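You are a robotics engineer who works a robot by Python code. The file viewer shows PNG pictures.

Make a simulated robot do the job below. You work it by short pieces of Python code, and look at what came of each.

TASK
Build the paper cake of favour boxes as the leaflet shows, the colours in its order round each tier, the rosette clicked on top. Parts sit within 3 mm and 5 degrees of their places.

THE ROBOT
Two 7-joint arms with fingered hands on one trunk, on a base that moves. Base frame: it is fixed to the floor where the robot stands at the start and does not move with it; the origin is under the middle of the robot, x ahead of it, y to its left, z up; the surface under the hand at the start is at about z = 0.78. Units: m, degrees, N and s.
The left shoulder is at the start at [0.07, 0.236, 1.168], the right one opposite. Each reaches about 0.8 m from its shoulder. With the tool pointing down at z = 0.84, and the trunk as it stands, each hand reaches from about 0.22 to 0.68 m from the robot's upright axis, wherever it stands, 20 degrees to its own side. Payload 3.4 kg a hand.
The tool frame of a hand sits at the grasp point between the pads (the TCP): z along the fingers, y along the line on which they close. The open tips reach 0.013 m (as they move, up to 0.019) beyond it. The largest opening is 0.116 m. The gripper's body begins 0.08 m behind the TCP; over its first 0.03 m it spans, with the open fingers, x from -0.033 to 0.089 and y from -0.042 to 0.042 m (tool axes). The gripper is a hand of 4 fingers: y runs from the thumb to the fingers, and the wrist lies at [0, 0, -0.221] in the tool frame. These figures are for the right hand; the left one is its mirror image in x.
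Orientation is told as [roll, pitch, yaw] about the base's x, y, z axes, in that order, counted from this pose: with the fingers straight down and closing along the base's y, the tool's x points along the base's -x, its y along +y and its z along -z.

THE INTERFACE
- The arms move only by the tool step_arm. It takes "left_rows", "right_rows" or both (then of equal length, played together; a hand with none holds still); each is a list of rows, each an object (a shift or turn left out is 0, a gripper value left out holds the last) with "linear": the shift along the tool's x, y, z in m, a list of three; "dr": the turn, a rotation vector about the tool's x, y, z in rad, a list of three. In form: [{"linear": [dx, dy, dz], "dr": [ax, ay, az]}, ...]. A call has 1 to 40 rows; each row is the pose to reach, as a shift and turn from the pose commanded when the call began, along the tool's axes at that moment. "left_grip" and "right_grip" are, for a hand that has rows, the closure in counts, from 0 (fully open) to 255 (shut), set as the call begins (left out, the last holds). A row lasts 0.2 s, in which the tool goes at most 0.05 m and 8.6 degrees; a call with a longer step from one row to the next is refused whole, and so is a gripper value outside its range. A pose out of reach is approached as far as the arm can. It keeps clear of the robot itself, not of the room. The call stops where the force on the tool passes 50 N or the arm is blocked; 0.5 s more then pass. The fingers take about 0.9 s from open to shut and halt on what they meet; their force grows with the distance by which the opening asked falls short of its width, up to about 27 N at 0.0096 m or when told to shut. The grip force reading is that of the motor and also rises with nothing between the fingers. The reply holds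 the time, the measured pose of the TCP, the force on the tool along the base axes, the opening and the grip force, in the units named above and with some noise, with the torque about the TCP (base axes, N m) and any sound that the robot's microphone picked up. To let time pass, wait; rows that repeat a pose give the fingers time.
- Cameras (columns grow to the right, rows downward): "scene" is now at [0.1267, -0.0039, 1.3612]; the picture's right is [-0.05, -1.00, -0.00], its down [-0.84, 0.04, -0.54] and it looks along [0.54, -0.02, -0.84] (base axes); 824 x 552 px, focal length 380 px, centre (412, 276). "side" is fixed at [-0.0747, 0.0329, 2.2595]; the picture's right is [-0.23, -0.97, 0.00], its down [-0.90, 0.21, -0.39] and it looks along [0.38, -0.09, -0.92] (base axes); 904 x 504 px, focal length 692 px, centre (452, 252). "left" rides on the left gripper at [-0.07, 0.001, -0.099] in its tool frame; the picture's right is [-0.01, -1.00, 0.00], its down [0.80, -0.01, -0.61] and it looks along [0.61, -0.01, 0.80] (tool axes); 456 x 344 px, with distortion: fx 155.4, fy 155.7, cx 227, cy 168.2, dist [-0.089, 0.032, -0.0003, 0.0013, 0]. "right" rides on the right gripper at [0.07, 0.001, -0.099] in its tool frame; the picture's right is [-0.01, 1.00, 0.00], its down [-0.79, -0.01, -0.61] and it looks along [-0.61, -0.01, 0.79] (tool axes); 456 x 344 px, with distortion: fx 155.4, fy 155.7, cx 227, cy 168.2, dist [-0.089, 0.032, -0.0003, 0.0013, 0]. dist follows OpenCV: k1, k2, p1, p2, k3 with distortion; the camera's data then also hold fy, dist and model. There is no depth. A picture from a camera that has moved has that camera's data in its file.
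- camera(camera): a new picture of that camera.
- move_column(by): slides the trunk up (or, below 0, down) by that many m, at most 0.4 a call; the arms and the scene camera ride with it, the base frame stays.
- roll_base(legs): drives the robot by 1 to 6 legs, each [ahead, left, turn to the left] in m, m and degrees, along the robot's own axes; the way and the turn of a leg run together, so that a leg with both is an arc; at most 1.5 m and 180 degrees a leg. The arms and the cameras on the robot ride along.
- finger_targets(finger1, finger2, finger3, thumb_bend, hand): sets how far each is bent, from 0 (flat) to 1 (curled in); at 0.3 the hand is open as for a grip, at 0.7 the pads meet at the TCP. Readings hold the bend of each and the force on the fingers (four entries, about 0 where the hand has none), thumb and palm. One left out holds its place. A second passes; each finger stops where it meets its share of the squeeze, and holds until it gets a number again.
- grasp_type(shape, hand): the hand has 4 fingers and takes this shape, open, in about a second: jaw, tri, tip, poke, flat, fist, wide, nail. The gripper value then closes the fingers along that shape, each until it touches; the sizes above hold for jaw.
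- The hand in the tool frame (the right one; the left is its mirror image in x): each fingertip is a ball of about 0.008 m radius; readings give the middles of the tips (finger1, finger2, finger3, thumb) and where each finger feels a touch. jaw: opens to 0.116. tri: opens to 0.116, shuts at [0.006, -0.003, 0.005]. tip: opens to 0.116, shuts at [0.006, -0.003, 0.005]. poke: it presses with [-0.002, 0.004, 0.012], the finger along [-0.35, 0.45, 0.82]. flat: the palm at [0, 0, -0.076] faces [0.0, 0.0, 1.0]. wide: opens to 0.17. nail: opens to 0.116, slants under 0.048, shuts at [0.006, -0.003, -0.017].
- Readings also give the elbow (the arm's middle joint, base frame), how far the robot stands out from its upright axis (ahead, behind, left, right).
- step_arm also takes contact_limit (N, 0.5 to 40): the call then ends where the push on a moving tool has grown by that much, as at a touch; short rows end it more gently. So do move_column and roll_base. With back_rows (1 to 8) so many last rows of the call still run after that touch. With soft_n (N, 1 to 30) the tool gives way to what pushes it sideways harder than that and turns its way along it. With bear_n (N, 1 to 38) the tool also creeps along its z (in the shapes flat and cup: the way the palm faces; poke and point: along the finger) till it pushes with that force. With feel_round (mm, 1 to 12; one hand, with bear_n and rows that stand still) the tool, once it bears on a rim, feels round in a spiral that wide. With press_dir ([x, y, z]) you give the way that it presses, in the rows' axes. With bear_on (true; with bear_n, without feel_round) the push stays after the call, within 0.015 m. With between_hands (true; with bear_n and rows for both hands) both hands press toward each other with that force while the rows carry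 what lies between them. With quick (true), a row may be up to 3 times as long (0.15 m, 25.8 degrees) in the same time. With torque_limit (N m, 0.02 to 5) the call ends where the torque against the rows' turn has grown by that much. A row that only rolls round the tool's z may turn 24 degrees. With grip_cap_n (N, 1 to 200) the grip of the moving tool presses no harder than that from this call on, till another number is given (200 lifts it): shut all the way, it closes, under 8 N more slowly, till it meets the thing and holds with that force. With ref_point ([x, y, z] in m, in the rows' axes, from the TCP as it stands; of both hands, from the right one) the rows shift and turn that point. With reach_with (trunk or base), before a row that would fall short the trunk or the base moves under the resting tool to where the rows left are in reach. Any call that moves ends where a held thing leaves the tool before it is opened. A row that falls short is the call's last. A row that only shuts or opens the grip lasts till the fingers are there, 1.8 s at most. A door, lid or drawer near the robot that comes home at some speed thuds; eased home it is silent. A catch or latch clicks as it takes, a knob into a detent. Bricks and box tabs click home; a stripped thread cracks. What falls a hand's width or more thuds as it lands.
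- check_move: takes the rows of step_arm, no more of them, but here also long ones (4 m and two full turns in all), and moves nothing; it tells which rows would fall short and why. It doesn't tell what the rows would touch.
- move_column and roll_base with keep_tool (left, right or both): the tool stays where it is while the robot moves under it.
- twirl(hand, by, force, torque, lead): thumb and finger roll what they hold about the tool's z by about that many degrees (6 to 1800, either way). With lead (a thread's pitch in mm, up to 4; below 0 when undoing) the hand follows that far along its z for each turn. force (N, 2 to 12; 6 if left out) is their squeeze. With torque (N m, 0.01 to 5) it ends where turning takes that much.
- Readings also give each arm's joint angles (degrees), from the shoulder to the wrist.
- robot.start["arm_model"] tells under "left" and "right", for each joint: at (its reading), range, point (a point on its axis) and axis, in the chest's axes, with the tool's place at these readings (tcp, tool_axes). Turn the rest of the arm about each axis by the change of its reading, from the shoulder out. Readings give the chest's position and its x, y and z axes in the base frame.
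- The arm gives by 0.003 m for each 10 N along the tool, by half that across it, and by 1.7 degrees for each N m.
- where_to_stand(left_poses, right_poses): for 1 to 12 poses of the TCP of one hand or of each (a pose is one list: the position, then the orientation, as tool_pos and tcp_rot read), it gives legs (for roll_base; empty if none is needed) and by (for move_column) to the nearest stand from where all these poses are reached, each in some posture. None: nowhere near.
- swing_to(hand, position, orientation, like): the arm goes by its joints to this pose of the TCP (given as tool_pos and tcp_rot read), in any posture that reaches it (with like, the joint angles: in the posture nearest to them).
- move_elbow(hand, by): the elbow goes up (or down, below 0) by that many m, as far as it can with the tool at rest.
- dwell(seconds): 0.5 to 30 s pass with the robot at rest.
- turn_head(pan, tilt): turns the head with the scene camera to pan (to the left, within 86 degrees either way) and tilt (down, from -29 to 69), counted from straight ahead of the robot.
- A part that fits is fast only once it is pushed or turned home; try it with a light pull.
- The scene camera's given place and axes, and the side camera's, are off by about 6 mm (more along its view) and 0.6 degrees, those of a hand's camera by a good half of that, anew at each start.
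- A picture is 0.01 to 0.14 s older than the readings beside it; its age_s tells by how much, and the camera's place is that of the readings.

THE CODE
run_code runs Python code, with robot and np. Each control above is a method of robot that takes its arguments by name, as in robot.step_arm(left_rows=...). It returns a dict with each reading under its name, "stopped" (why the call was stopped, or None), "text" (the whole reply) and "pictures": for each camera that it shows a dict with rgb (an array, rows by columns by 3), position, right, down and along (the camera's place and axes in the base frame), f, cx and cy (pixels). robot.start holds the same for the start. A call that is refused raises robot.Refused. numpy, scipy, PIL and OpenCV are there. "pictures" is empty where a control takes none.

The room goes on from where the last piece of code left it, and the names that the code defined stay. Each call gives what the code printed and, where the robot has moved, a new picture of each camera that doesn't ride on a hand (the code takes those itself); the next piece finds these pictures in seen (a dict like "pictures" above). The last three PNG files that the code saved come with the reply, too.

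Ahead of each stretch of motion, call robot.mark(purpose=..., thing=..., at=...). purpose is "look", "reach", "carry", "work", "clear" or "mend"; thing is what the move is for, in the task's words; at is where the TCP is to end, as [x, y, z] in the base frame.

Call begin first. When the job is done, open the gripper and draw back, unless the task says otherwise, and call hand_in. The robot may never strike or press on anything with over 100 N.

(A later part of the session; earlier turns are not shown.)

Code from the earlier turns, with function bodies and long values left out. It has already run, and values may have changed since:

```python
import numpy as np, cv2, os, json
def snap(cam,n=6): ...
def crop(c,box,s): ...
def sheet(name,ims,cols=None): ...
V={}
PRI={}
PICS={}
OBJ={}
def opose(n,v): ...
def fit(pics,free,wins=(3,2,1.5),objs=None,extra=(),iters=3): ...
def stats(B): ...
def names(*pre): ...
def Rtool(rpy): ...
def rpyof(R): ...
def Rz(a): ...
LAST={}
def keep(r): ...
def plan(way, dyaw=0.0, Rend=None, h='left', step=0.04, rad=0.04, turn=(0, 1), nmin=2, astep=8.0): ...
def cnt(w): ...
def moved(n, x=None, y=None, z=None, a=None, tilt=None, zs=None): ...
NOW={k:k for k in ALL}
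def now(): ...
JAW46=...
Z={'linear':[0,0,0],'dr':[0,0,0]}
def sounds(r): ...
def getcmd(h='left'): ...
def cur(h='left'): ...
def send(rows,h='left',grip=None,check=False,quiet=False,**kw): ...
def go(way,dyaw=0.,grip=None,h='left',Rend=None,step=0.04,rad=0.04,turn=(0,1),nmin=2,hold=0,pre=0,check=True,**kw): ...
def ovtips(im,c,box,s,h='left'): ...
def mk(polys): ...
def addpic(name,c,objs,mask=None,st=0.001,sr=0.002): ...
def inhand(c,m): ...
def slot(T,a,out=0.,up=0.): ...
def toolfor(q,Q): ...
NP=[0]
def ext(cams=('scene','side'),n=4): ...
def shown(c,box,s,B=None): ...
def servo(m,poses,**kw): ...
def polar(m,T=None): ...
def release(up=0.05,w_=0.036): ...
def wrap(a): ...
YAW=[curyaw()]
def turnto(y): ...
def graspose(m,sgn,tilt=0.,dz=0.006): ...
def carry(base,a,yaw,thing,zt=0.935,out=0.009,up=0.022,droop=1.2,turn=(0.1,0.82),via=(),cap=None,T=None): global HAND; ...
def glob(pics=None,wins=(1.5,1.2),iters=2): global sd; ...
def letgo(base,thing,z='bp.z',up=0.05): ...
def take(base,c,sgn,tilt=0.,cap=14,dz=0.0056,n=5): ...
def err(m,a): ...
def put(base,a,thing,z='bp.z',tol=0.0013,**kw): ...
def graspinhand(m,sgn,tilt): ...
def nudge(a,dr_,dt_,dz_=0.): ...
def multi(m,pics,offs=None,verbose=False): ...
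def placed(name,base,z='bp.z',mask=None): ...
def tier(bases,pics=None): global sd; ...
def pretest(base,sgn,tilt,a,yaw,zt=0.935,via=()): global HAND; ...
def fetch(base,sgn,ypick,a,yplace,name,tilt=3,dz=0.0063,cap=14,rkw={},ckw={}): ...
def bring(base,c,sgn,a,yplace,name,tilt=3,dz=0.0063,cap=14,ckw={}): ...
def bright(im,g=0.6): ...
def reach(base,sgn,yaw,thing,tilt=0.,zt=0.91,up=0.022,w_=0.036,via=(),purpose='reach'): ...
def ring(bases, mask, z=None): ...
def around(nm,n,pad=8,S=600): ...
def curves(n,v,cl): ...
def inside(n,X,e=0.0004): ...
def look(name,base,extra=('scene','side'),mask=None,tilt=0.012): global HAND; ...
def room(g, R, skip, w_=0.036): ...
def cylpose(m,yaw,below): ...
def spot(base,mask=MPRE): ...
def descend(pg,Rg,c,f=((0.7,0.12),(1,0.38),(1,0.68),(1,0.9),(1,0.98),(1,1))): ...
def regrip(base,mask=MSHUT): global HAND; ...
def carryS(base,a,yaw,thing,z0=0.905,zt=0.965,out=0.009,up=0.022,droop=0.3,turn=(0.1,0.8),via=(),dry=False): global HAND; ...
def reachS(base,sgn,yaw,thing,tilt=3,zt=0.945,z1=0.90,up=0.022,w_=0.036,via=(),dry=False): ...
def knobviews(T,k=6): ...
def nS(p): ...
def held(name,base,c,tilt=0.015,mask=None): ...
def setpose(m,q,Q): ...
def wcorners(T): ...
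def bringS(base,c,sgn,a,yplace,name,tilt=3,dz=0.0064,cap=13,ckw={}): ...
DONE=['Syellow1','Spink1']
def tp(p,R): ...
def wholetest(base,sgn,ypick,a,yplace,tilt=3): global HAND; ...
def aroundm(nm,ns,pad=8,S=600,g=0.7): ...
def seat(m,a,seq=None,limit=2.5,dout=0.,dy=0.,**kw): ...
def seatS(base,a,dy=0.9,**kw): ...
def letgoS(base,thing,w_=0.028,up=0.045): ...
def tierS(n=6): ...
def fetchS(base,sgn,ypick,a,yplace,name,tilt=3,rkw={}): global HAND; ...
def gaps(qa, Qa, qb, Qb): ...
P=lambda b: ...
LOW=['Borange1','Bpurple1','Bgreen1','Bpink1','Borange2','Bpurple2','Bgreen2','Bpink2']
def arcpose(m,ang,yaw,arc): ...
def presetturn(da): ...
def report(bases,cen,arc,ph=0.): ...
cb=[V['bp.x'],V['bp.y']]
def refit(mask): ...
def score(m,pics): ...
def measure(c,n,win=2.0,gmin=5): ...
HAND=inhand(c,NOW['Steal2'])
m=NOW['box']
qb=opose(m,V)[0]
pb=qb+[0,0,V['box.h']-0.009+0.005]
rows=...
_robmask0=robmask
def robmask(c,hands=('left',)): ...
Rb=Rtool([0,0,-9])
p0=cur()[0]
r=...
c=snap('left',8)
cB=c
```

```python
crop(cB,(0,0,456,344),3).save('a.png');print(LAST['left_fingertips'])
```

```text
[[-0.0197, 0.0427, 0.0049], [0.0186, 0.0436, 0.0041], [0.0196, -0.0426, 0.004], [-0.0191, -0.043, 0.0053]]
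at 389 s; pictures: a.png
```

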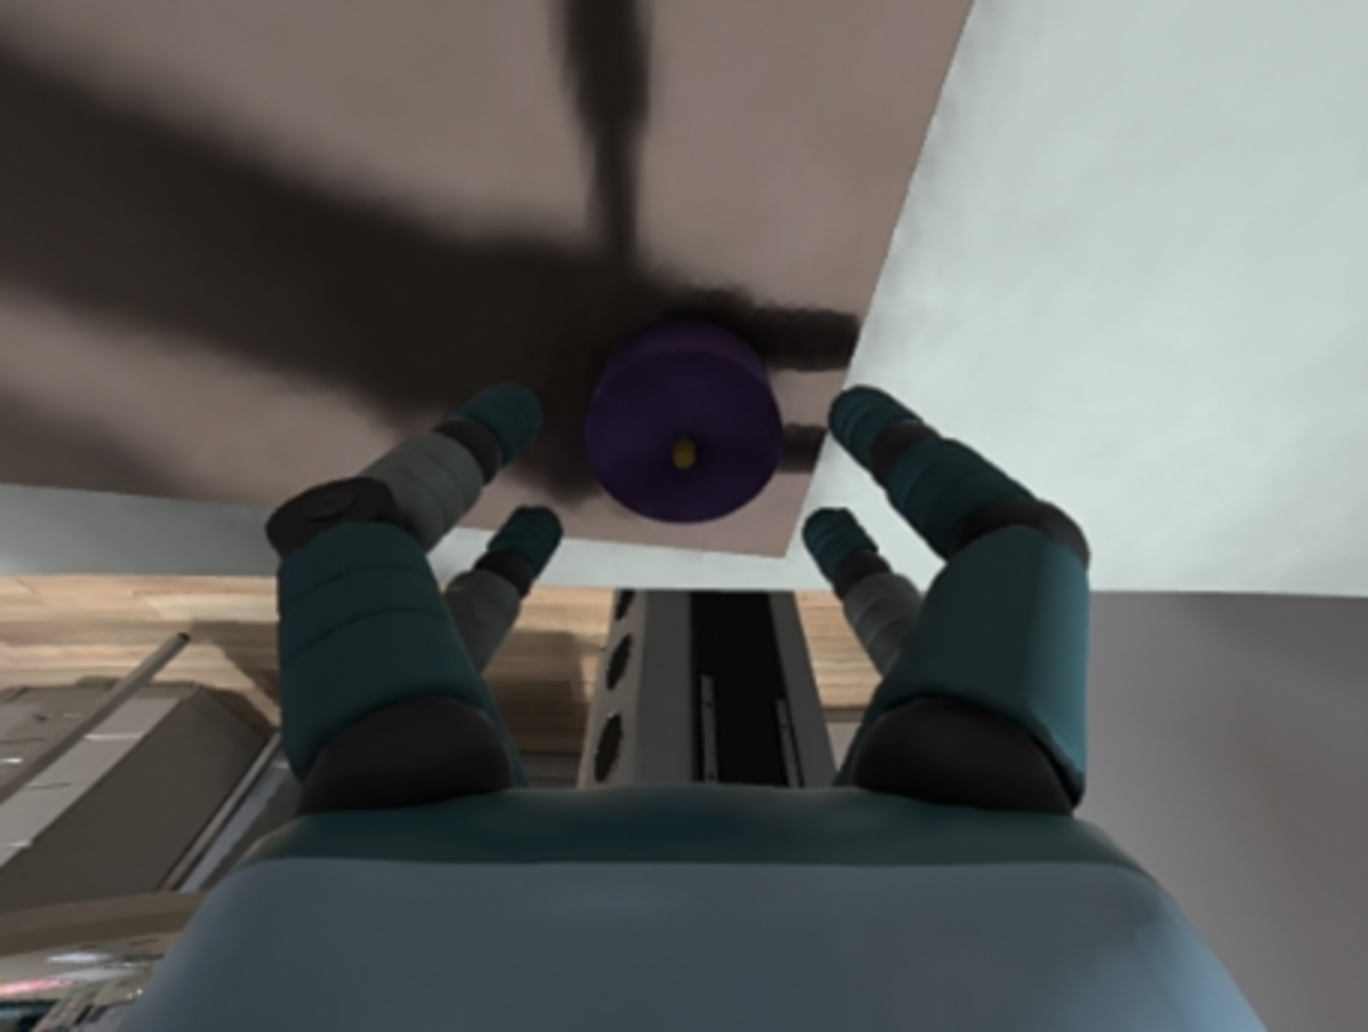

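```python
M70=mk([[(545,405),(515,380),(455,405),(360,475),(290,495),(262,535),(280,760),(298,815),(0,1032),(1368,1032),(1080,815),(1092,545),(1040,490),(950,435),(870,382),(826,400),(830,440),(900,520),(935,570),(890,565),(850,505),(800,510),(805,560),(880,670),(830,785),(530,785),(485,680),(565,545),(555,505),(500,510),(450,580),(435,555),(545,435)]])
def gam(c,g=0.6):
    c['img']=255*(np.clip(c['img'],0,255)/255)**g;c['rgb']=np.clip(c['img']+0.5,0,255).astype(np.uint8);return c
c=gam(cB);NP[0]+=1;nm=f'H{NP[0]}';old=NOW['box'];m=moved(old);addpic(nm,c,now(),mask=M70)
sd,B=fit([nm],names(nm,m),wins=(4,2,1.5,1.2));print(stats(B),opose(m,V)[0],opose(old,V)[0],sum(len(b['i']) for b in B if b['n']==m));print('in hand',inhand(c,m)[0])
shown(c,(130,70,330,220),7,B).save('a.png')
X,B2=tierS();report(DONE,cb,0.0684,0.2)
ns=[NOW[b] for b in DONE]+[NOW['sp'],NOW['colN']];sheet('b.png',[aroundm(X[0],ns,20,950),aroundm(X[1],ns,20,950)])
```

```text
{'H251': (38, 0.18)} [ 0.3544 -0.0545  0.788 ] [ 0.356  -0.0547  0.788 ] 60
in hand [0.0009 0.0001 0.052 ]
  sp [ 0.4877 -0.3677  0.8309] colN [ 0.4882 -0.3677  0.8431]
   Syellow1#27: arc 68.4 ang 21.25 yaw 19.18 dz -0.1 tilt(out up,ccw up) 0.0 0.0
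   Spink1#26: arc 68.8 ang -40.17 yaw -38.99 dz -0.1 tilt(out up,ccw up) 0.0 0.0
   Steal1#29: arc 69.4 ang -98.18 yaw -99.04 dz -0.1 tilt(out up,ccw up) 0.0 0.0
   Syellow2#23: arc 68.8 ang -159.95 yaw -159.20 dz -0.1 tilt(out up,ccw up) 0.0 0.0
   Spink2#21: arc 69.4 ang 141.68 yaw 141.64 dz -0.1 tilt(out up,ccw up) 0.0 0.0
   Steal2#28: arc 67.9 ang 82.86 yaw 82.38 dz -0.1 tilt(out up,ccw up) 0.0 0.0
Syellow1  centroid [-0.1  1.2] |1.2| knob 0.9 apex 2.8 worst corner 2.3 yaw -2.0
Spink1    centroid [-0.4 -1. ] |1.1| knob 1.1 apex 1.0 worst corner 1.2 yaw -0.2
Steal1    centroid [0.3 0.1] |0.4| knob 0.4 apex 0.5 worst corner 0.5 yaw -0.2
Syellow2  centroid [ 0.6 -1.8] |1.9| knob 2.0 apex 1.6 worst corner 2.1 yaw -0.4
Spink2    centroid [1.7 0.1] |1.7| knob 1.7 apex 1.8 worst corner 2.0 yaw 0.4
Steal2    centroid [0.1 1.9] |1.9| knob 2.1 apex 1.0 worst corner 2.4 yaw 1.2
at 389 s; pictures: a.png, b.png
```

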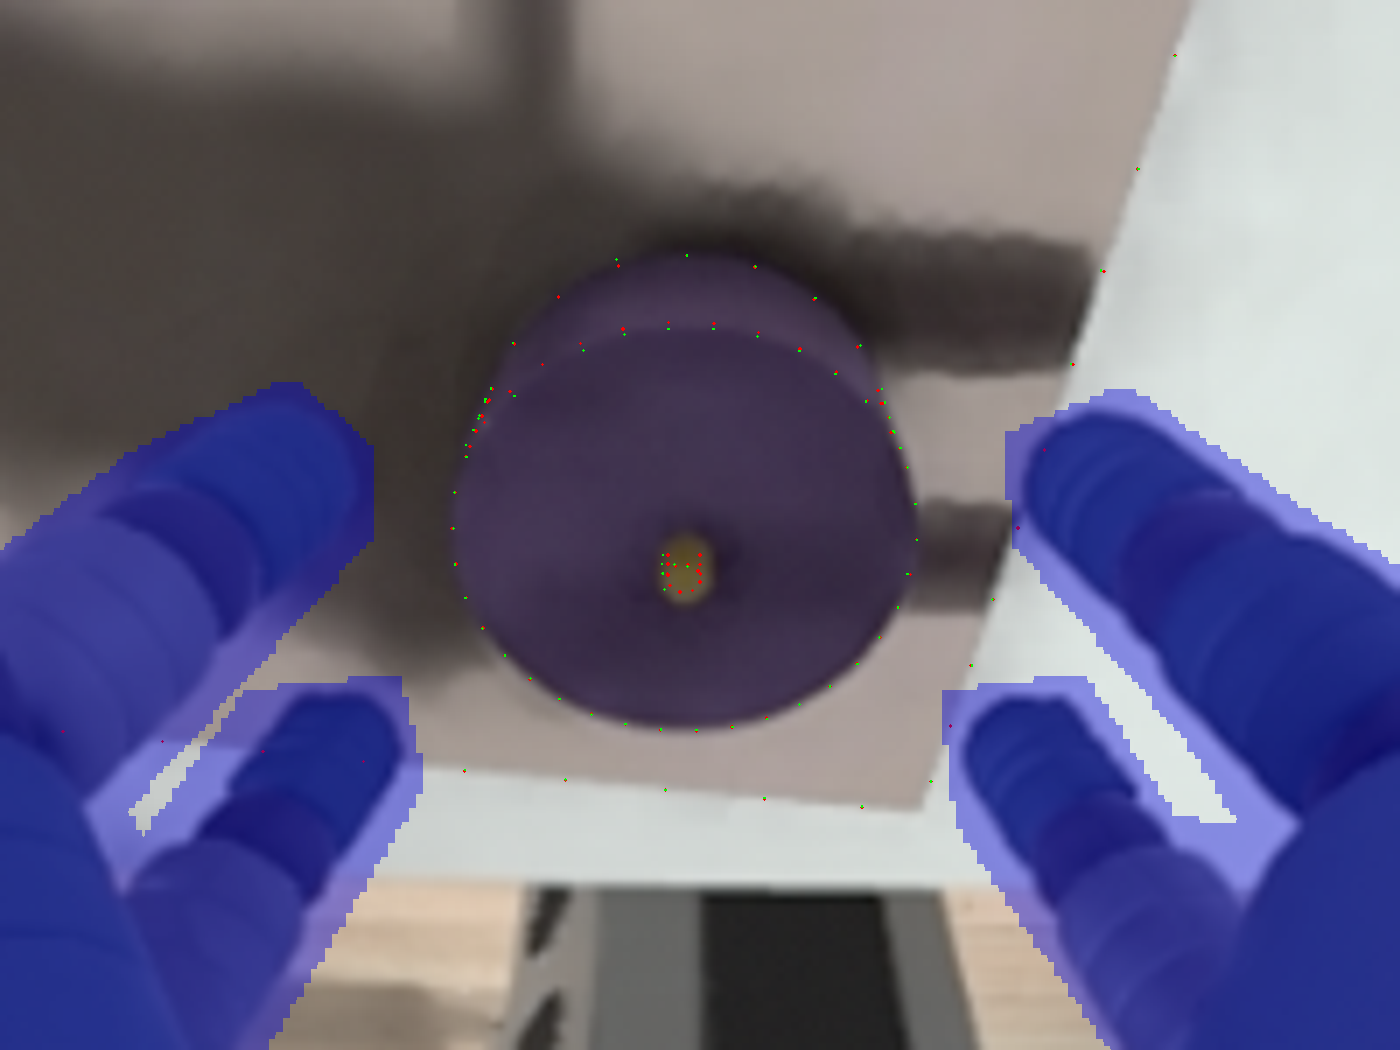

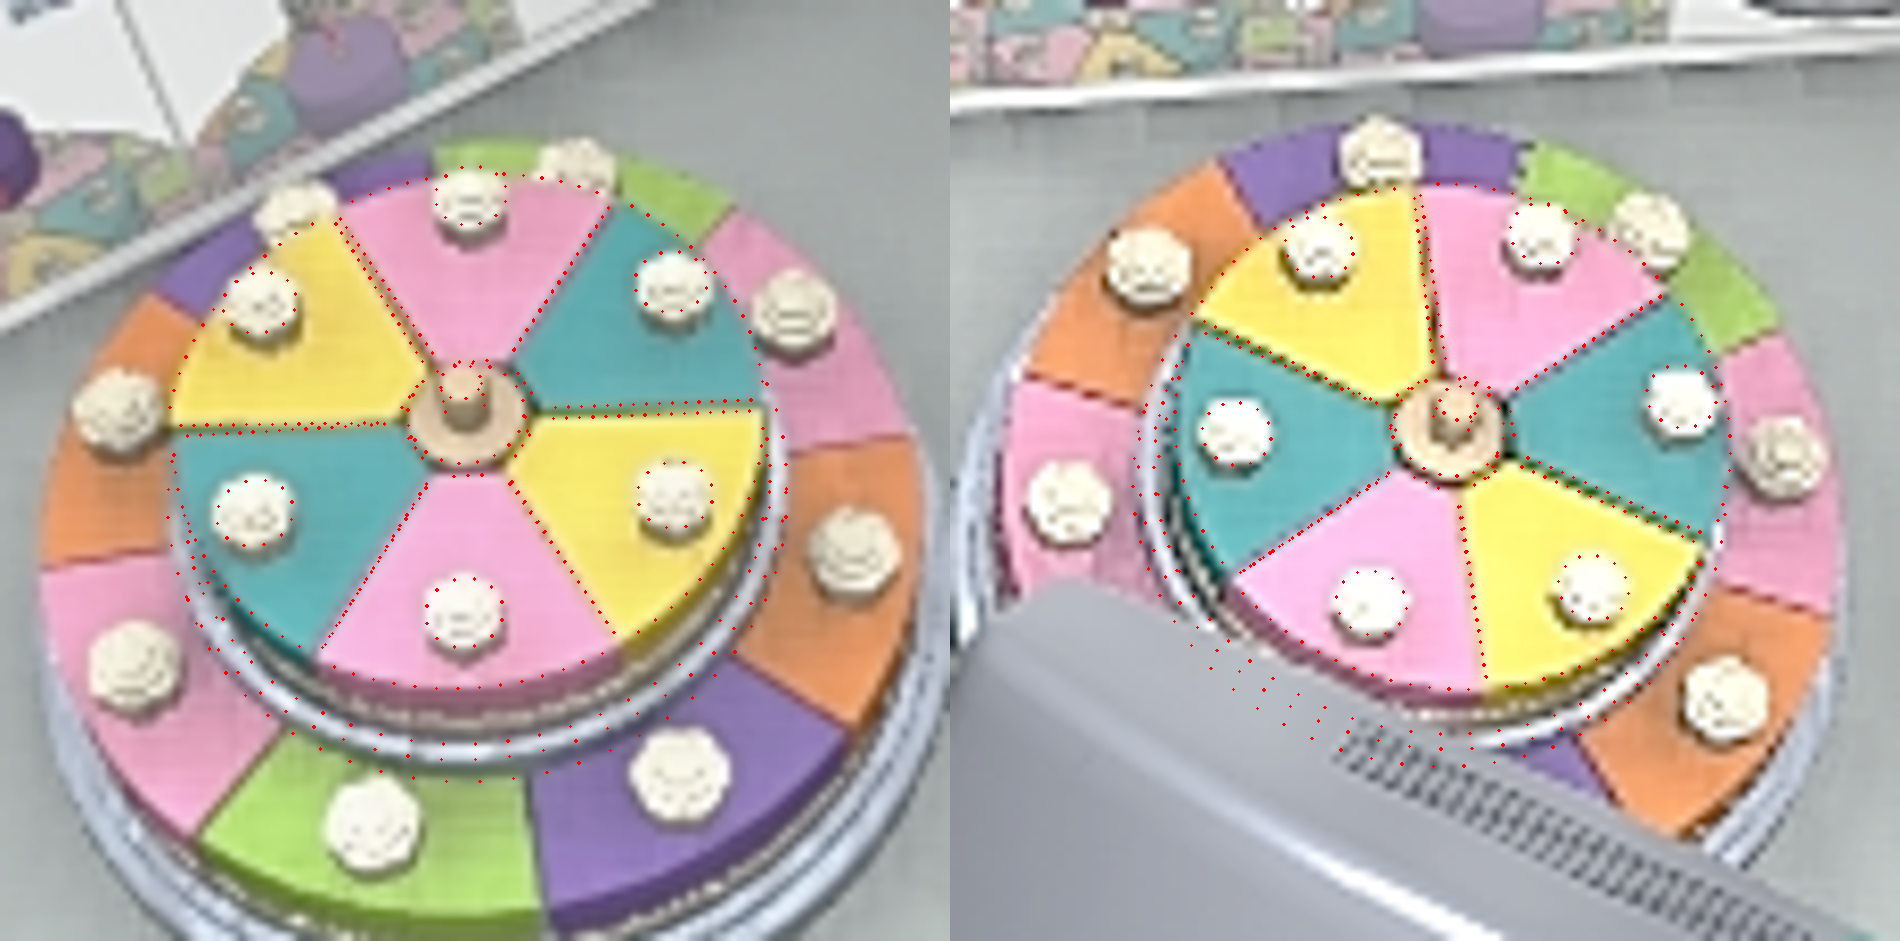

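```python
import copy
def picno(p): return int(''.join(ch for ch in p[1:] if ch.isdigit())) if p[0] in 'HX' and p[1].isdigit() else -1
late=[p for p in PICS if picno(p)>=159 and PICS[p]['mask'] is not None]
lo=[moved(NOW[b]) for b in LOW];bp2=moved('bp');print(OBJ[bp2],len(late))
for p in late:
    PICS[p]['objs']=[NOW[o.split('#')[0]] if (o.split('#')[0] in LOW or o=='bp') else o for o in PICS[p]['objs']]
sps=sorted({o for p in late for o in PICS[p]['objs'] if o.split('#')[0] in('sp','colN')})
sd,B=fit(late,names(*lo,bp2,*sps,*late),wins=(1.5,1.2),iters=2)
cb2=opose(bp2,V)[0][:2];print('bp now - bp before',(cb2-cb)*1000,[round(sd[k]*1000,2) for k in names(bp2)])
report(LOW,cb2,0.1061,0.2)
print('mean of lower apexes - bp',(np.mean([ (opose(m_,V)[0]+opose(m_,V)[1]@[-V['B.rk'],0,0])[:2] for m_ in lo],0)-cb2)*1000,'mean of lower knobs - bp',(np.mean([opose(m_,V)[0][:2] for m_ in lo],0)-cb2)*1000)
for o in sps: print(o,(opose(o,V)[0][:2]-cb2)*1000)
```

```text
{'typ': 'bp', 'z': 'bp.z'} 95
bp now - bp before [ 0.0435 -0.0106] [np.float64(0.02), np.float64(0.02)]
Borange1  centroid [0.3 0.5] |0.5| knob 0.6 apex 0.3 worst corner 0.7 yaw 0.2
Bpurple1  centroid [0.4 1.2] |1.3| knob 1.4 apex 0.8 worst corner 1.6 yaw 0.4
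Bgreen1   centroid [ 0.3 -0.2] |0.4| knob 0.3 apex 0.7 worst corner 0.6 yaw 0.3
Bpink1    centroid [ 1.1 -0.5] |1.2| knob 1.3 apex 1.1 worst corner 1.6 yaw -0.4
Borange2  centroid [0.4 0.3] |0.5| knob 0.8 apex 1.2 worst corner 1.5 yaw 1.2
Bpurple2  centroid [0.  1.1] |1.1| knob 1.1 apex 1.4 worst corner 1.3 yaw -0.2
Bgreen2   centroid [ 0.8 -1.1] |1.3| knob 1.5 apex 0.9 worst corner 1.7 yaw -0.5
Bpink2    centroid [-1.4  0.3] |1.5| knob 1.5 apex 1.5 worst corner 1.9 yaw 0.5
mean of lower apexes - bp [-0.0859  0.4993] mean of lower knobs - bp [0.0459 0.1034]
colN#10 [-0.2377  1.0168]
colN#11 [-0.3657  0.2601]
colN#12 [-0.2286  0.5628]
colN#13 [-0.0441  0.6004]
colN#14 [-0.1696  0.8001]
colN#15 [-0.2195  0.6335]
colN#16 [0.1059 0.6965]
colN#5 [0.5844 0.4155]
colN#6 [0.7581 0.8196]
colN#7 [0.9227 1.0045]
colN#8 [1.0007 0.9379]
colN#9 [0.3723 1.2149]
sp#10 [0.6748 0.8519]
sp#11 [0.6969 0.8087]
sp#12 [0.097  1.0928]
sp#13 [-0.3037  1.1353]
sp#14 [-0.3073  0.6285]
sp#15 [-0.2669  0.7162]
sp#16 [-0.4507  0.9253]
sp#17 [-0.4278  0.9648]
sp#18 [-0.4418  0.9548]
sp#19 [-0.4664  0.6872]
sp#8 [0.4264 0.8283]
sp#9 [0.5012 0.81  ]
at 389 s; pictures: none, as the robot has not moved
```

```python
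import inspect
print(OBJ[NOW['box']], OBJ[NOW['ros']], OBJ[NOW['colN']])
print({k:round(float(V[k]),4) for k in V if k.startswith(('box','ros','colN#16'))})
from PIL import Image
c=snap('left',8)
im=Image.fromarray(np.clip(c['rgb'],0,255).astype(np.uint8)).resize((456*3,344*3),Image.BICUBIC); im.save('/tmp/a.png')
```

```text
{'typ': 'box', 'z': 'mat.z'} {'typ': 'ros', 'z': 'mat.z'} {'typ': 'colN', 'z': 'colN#5.z'}
{'box.r': 0.0297, 'box.h': 0.0273, 'box.pr': 0.002, 'box.ph': 0.0066, 'box.x': 0.356, 'box.y': -0.0547, 'ros.r': 0.0156, 'ros.h': 0.016, 'ros.x': 0.5929, 'ros.y': -0.1425, 'box#1.x': 0.3544, 'box#1.y': -0.0545, 'colN#16.x': 0.4883, 'colN#16.y': -0.3677}
at 389 s; pictures: a.png
```

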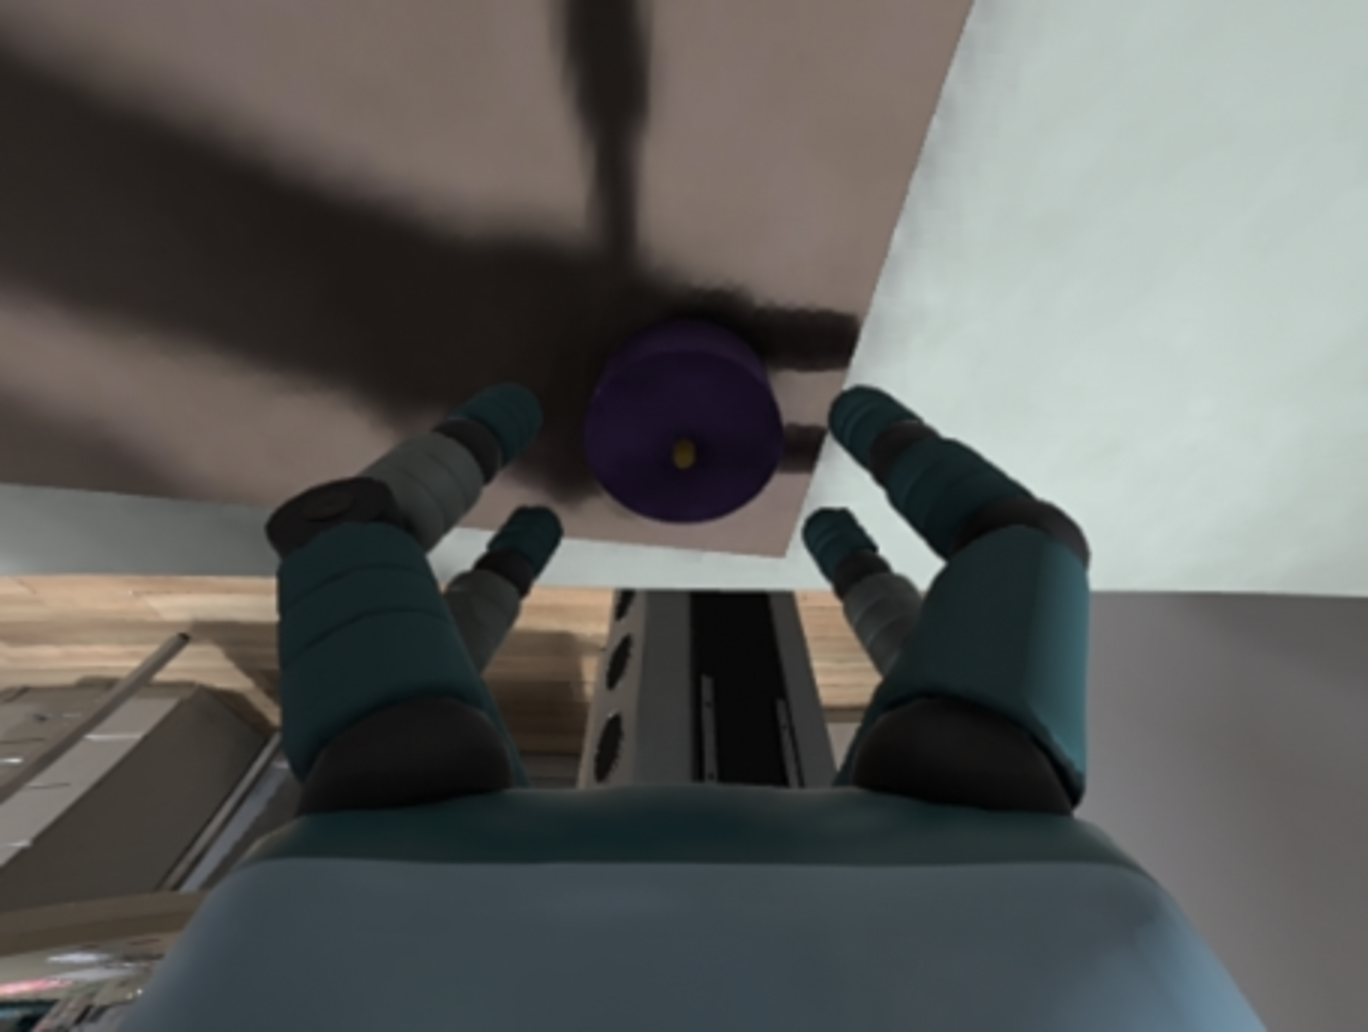

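```python
Rb=Rtool([0,0,-9]);q=opose(NOW['box'],V)[0];pg=np.array([q[0],q[1],0.812])
r=descend(pg,Rb,cB)
c=snap('left',8);im=Image.fromarray(np.clip(c['rgb'],0,255).astype(np.uint8)).resize((456*3,344*3),Image.BICUBIC); bright(im,0.6).save('/tmp/a.png')
print(LAST['left_fingertips'])
```

```text
t 390.8 pos [0.3556, -0.054, 0.8109] cmd [ 0.3551 -0.0543  0.8114] rot [0.0, 0.1, -8.9] F [0.4, 0.7, 0.6] w 0.0702 ff [0.0, 0.1, 0.0, 0.0, 0.1, 0.1] q [33.1, 64.3, -98.5, 128.2, -151.8, 64.8, 20.5] 
[[-0.0197, 0.0427, 0.0049], [0.0186, 0.0436, 0.0041], [0.0196, -0.0426, 0.004], [-0.0191, -0.043, 0.0053]]
at 391 s; pictures: scene, side, a.png
```

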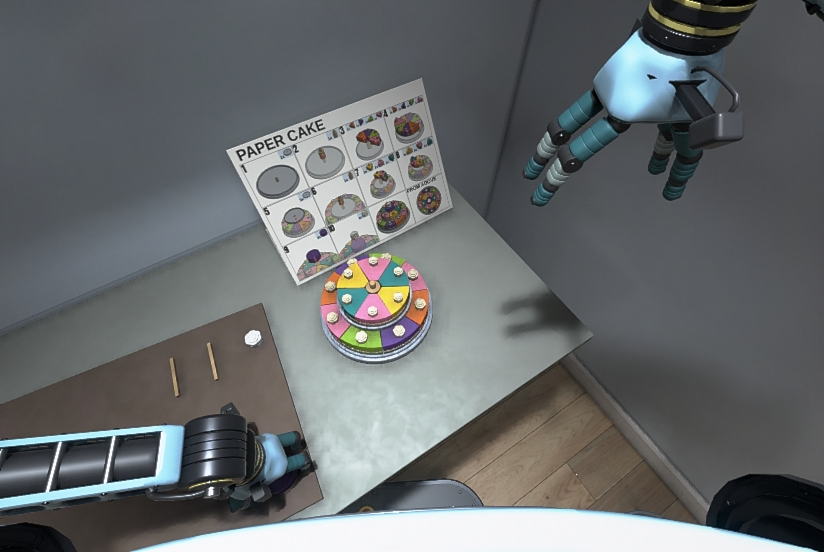

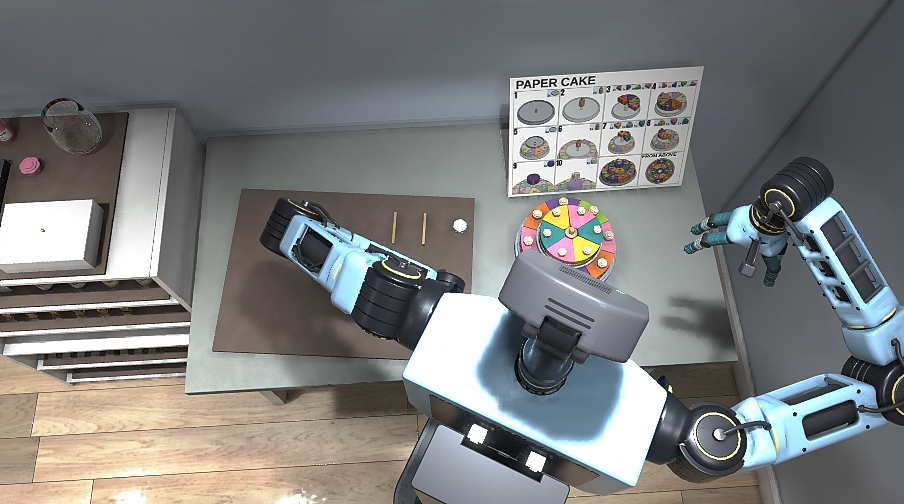

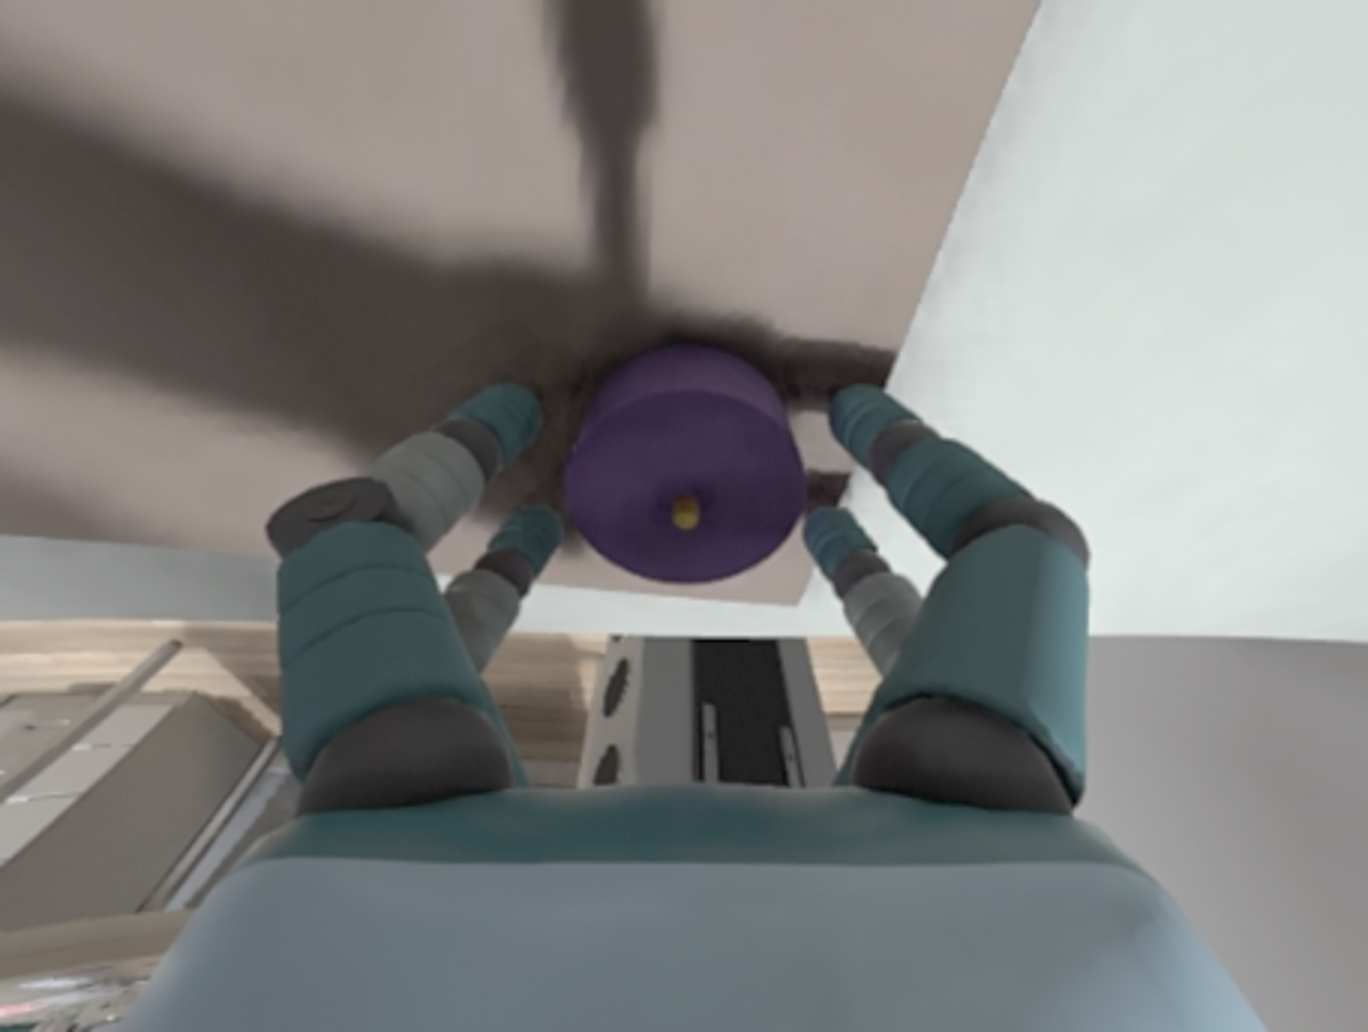

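```python
r=send([Z]*5,grip=255,grip_cap_n=10)
print(LAST['left_fingertips'],r.get('left_touch'))
c=snap('left',8);im=Image.fromarray(np.clip(c['rgb'],0,255).astype(np.uint8)).resize((456*3,344*3),Image.BICUBIC); bright(im,0.6).save('/tmp/a.png')
print(JAW46)
```

```text
t 392.7 pos [0.3556, -0.0539, 0.8108] cmd [ 0.3551 -0.0543  0.8114] rot [0.0, 0.0, -8.9] F [-1.0, 0.2, -0.1] w 0.043 ff [8.2, 9.0, 7.7, 0.0, 9.1, 0.0] q [33.1, 64.3, -98.5, 128.2, -151.8, 64.8, 20.5] 
[[-0.0187, 0.0308, 0.0054], [0.0194, 0.0293, 0.0046], [0.0193, -0.0299, 0.0051], [-0.0188, -0.0282, 0.004]] [[-0.0152, 0.0265, 0.0054], [0.0162, 0.0264, 0.0048], [0.016, -0.0255, 0.0052], [-0.0154, -0.0238, 0.0047]]
[[(0, 1032), (280, 820), (285, 600), (295, 500), (400, 450), (540, 372), (600, 385), (595, 440), (520, 515), (600, 495), (612, 545), (510, 665), (548, 780), (820, 780), (860, 680), (755, 550), (760, 500), (820, 500), (900, 590), (905, 560), (770, 440), (780, 378), (840, 378), (1065, 505), (1090, 800), (1300, 1032)]]
at 393 s; pictures: scene, side, a.png
```

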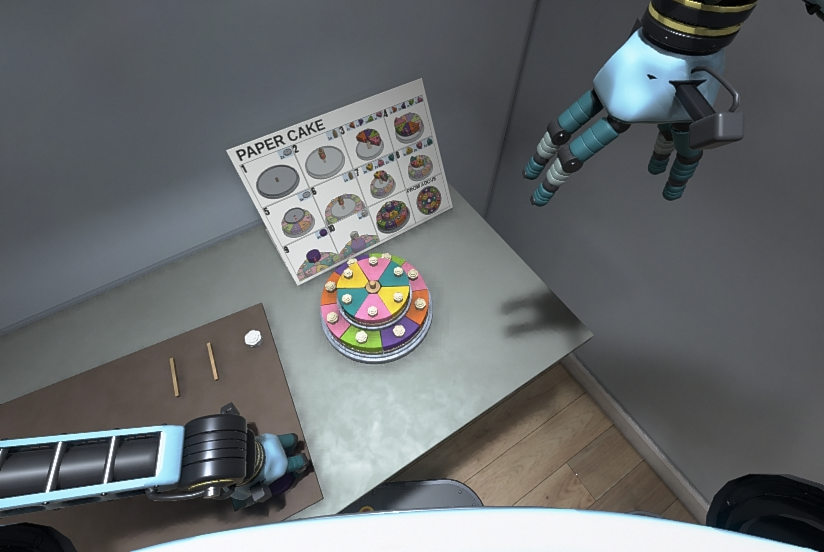

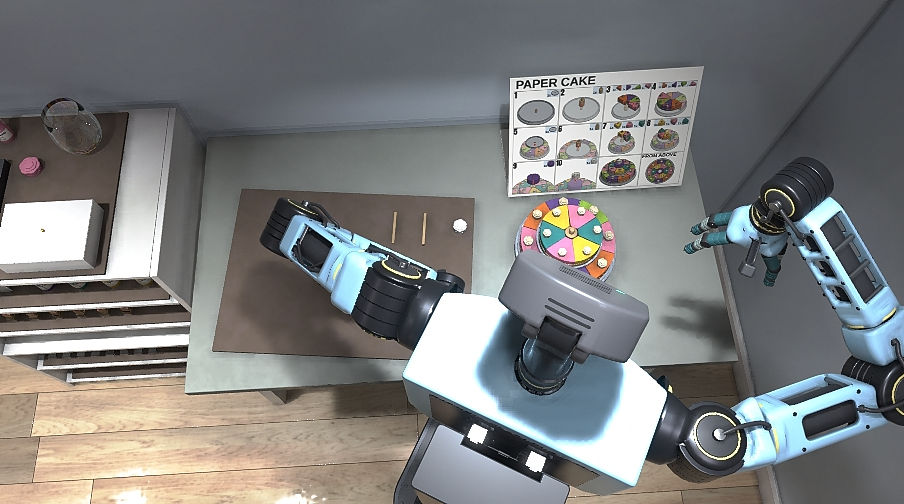

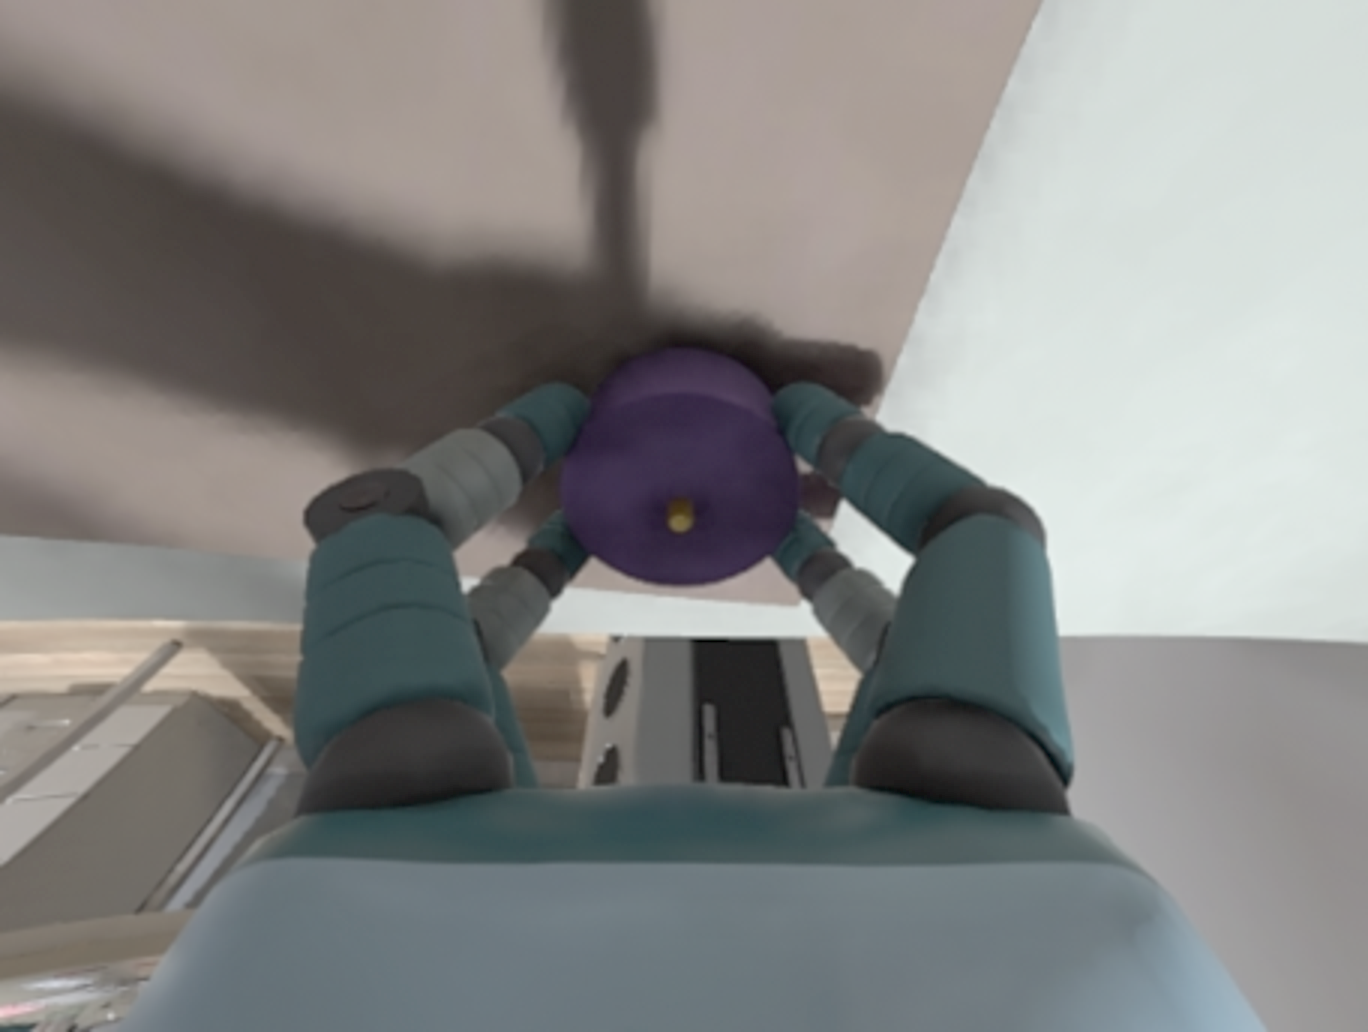

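```python
BOXP=[[(0,1032),(280,820),(295,600),(300,500),(400,450),(535,378),(585,380),(596,405),(570,450),(520,510),(555,505),(575,515),(594,560),(510,665),(548,780),(820,780),(860,680),(770,560),(790,510),(830,515),(900,590),(905,560),(790,450),(766,405),(780,378),(830,378),(1050,505),(1080,800),(1300,1032)]]
MBOX=mk(BOXP)
def snapg(h='left',n=8,g=0.6): return gam(snap(h,n),g)
def regripg(base,mask):
    global HAND
    m=NOW[base];NP[0]+=1;nm=f'H{NP[0]}';c=snapg();m2=moved(m);addpic(nm,c,now(),mask=mask)
    sd,B=fit([nm],names(nm,m2),wins=(4,2,1.5,1.2));HAND=inhand(c,m2)
    print(stats(B),'shifted',[round(float(V[m2+'.'+a]-V[m+'.'+a])*1000,1) for a in 'xya' if m+'.'+a in V],'in hand',HAND[0],rpyof(HAND[1]))
    return m2,c,B,nm
m,c,B,nm=regripg('box',MBOX)
shown(c,(170,100,290,210),9,B).save('/tmp/a.png')
```

```text
{'H254': (17, 0.12)} shifted [-0.6, 1.3] in hand [0.0008 0.0009 0.023 ] [ 0.0893 -0.1124 -8.8956]
at 393 s; pictures: a.png
```

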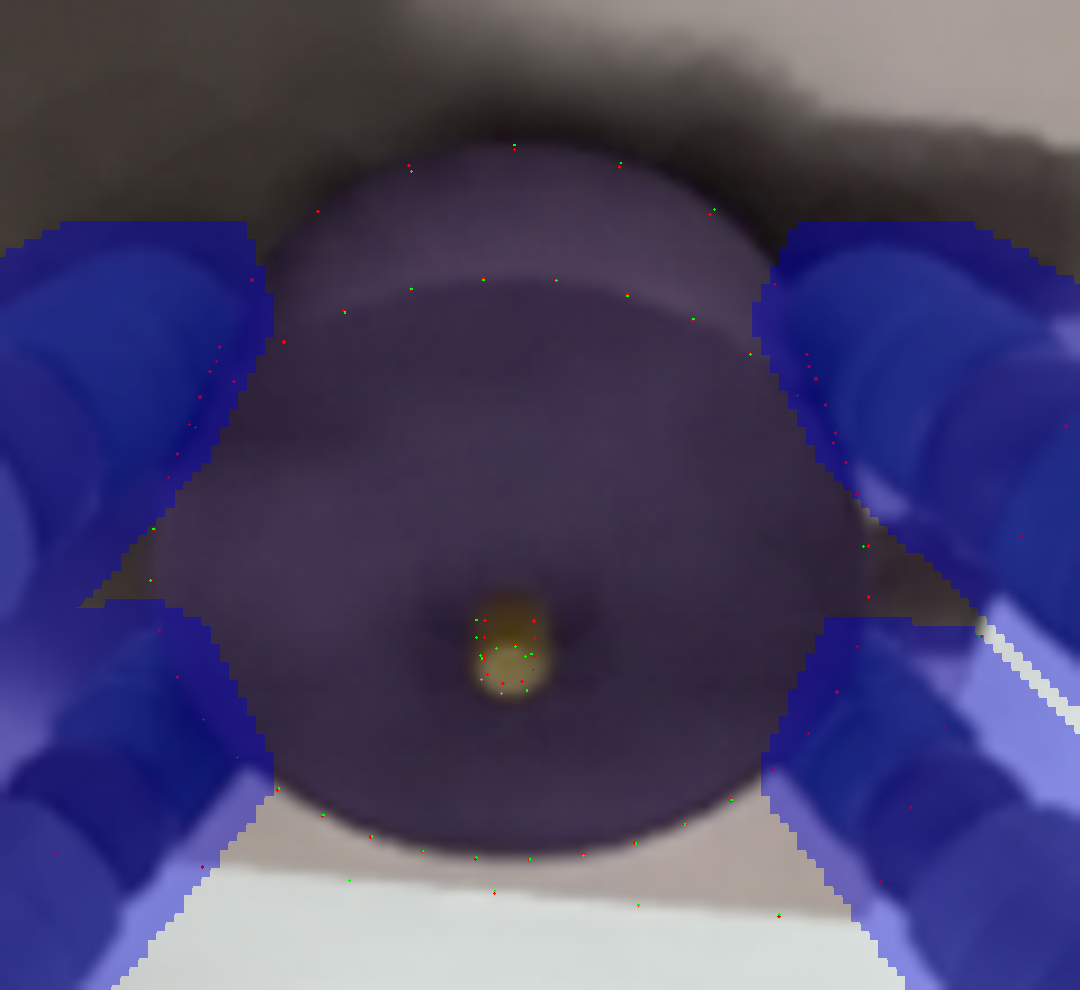

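```python
qc=opose(NOW['colN'],V)[0];print(qc,V['colN.h'] if 'colN.h' in V else None)
tgt=np.array([qc[0],qc[1],0.902])-Rb@HAND[0]
robot.mark(purpose='carry',thing='round box',at=[float(tgt[0]),float(tgt[1]),float(tgt[2]-0.022)])
p0=cur()[0]
way=[[p0[0]+0.002,p0[1]-0.004,0.858],[0.415,-0.185,0.945],[tgt[0],tgt[1],0.95],list(tgt)]
r=go(way,Rend=Rb,rad=0.035,step=0.038)
c=snap('left',8);im=Image.fromarray(np.clip(c['rgb'],0,255).astype(np.uint8)).resize((456*3,344*3),Image.BICUBIC); bright(im,0.8).save('/tmp/a.png')
print(LAST['left_fingertips'])
```

```text
[ 0.4883 -0.3677  0.8431] 0.03677186398760404
t 396.5 pos [0.4878, -0.3697, 0.9242] cmd [ 0.489  -0.3688  0.925 ] rot [0.1, 0.0, -8.9] F [0.0, -0.1, -0.1] w 0.0424 ff [8.8, 9.5, 8.5, 0.1, 9.8, 0.1] q [63.2, 16.8, -80.7, 75.1, -115.1, 84.4, -3.2] 
[[-0.0187, 0.0308, 0.0054], [0.0194, 0.0293, 0.0046], [0.0193, -0.0299, 0.0051], [-0.0186, -0.0278, 0.0041]]
at 397 s; pictures: scene, side, a.png
```

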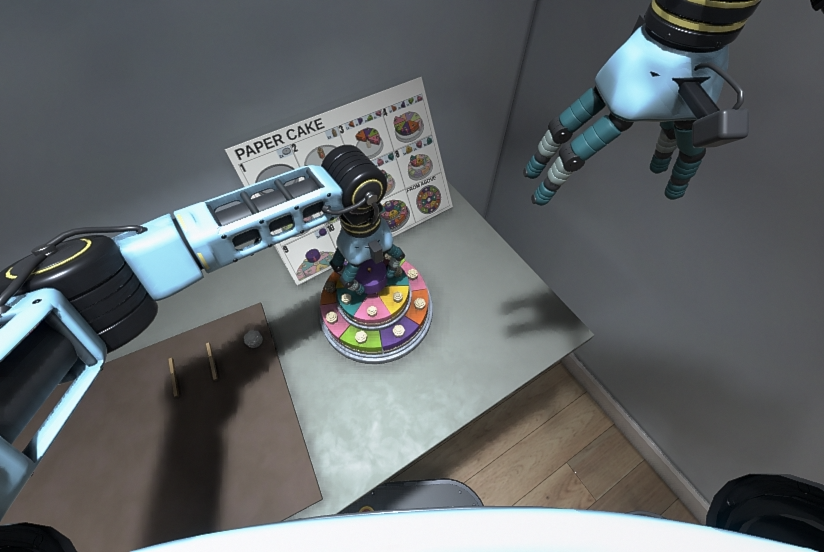

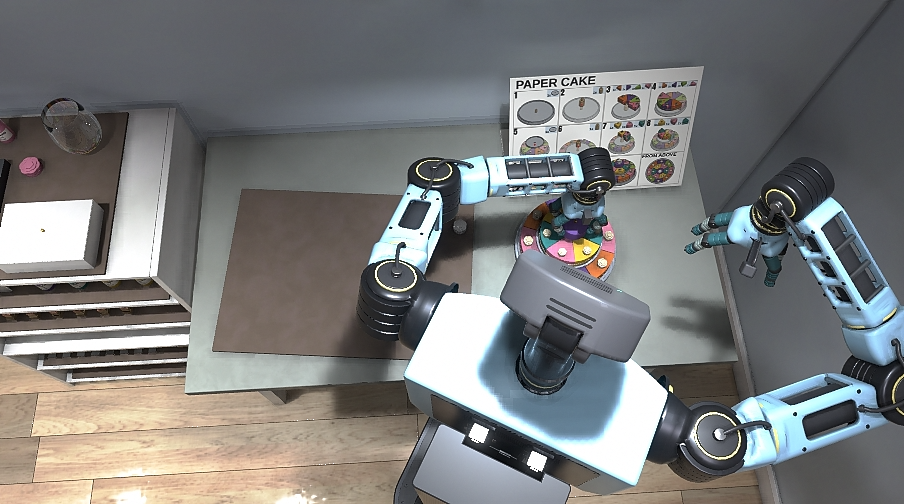

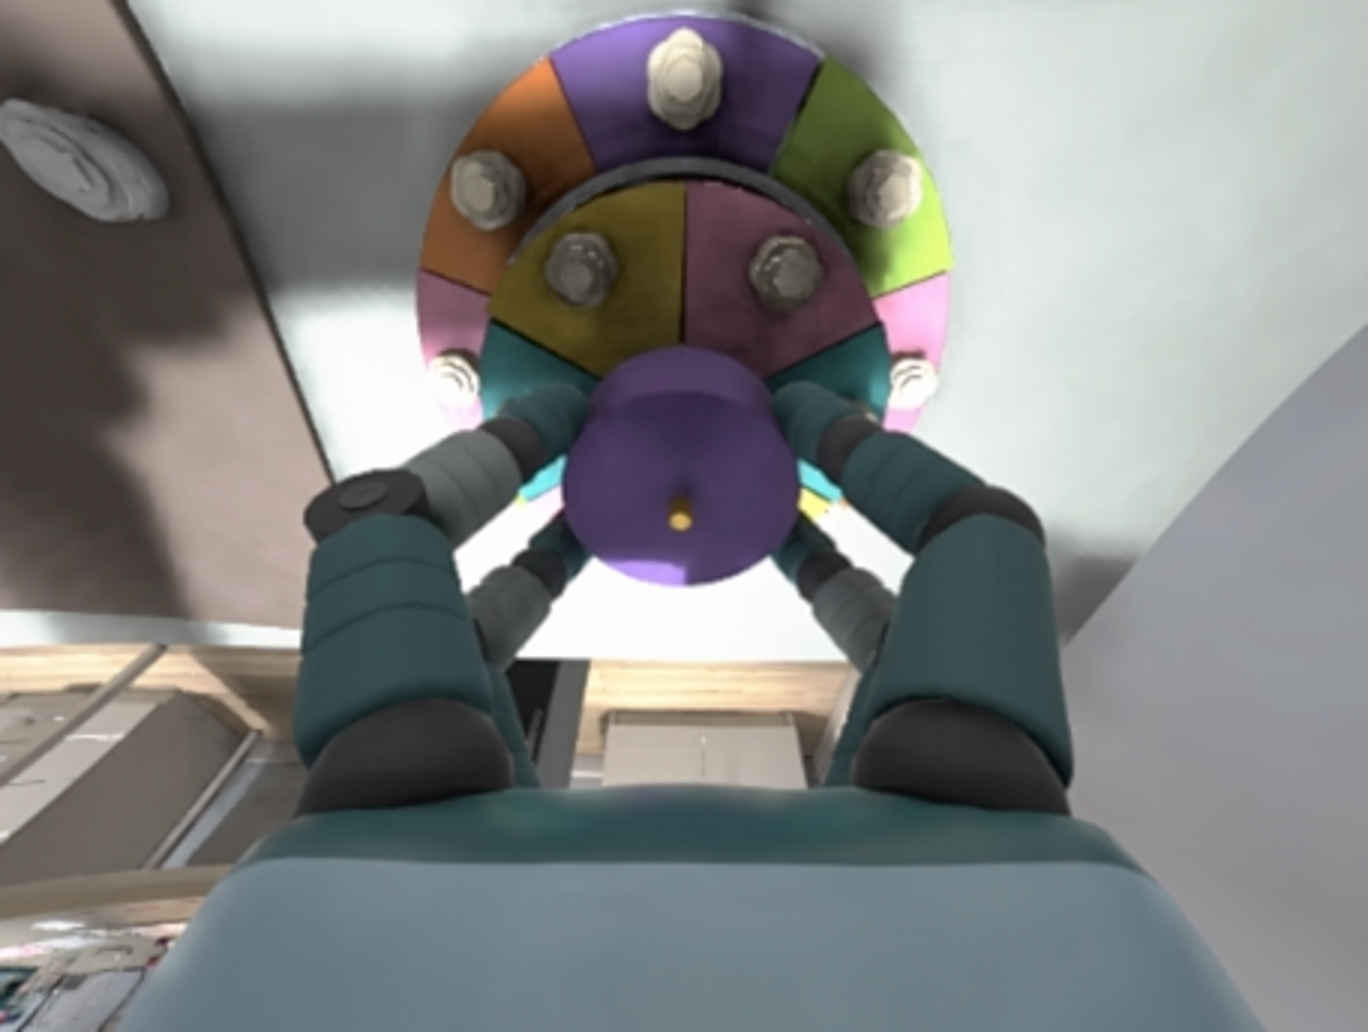

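```python
print(PRI.get('box.pr'),PRI.get('box.ph'))
V['box.pr']=0.0028;V['box.ph']=0.008
NP[0]+=1;nm=f'H{NP[0]}'
m,c,X,B=look(nm,'box',mask=MBOX)
print('box-col',(opose(m,V)[0]-qc)*1000)
ims=[shown(c,(130,0,330,210),5,B)]+[around(x,m,pad=14,S=520) for x in X]
W=Image.new('RGB',(1000+540,1060));W.paste(ims[0],(0,0));W.paste(ims[1],(1010,0));W.paste(ims[2],(1010,530));W.save('/tmp/a.png')
```

```text
(0.0025, 0.008) (0.006, 0.008)
{'H255': (250, 0.34), 'X256sc': (403, 0.18), 'X257si': (249, 0.24)} [44, 44, 44, 44, 44, 17] sd [0.2, 0.2, 0.2, 4.4, 3.9]
  tool [ 0.4896 -0.3689  0.9237] in hand [0.0002 0.0006 0.0227] [ 0.2557 -0.1556 -8.9375]
   box#3 [ 0.4894 -0.3682  0.901 ] tilt [-0.0531 -0.1308]
box-col [ 1.1729 -0.4705 57.9218]
at 397 s; pictures: a.png
```

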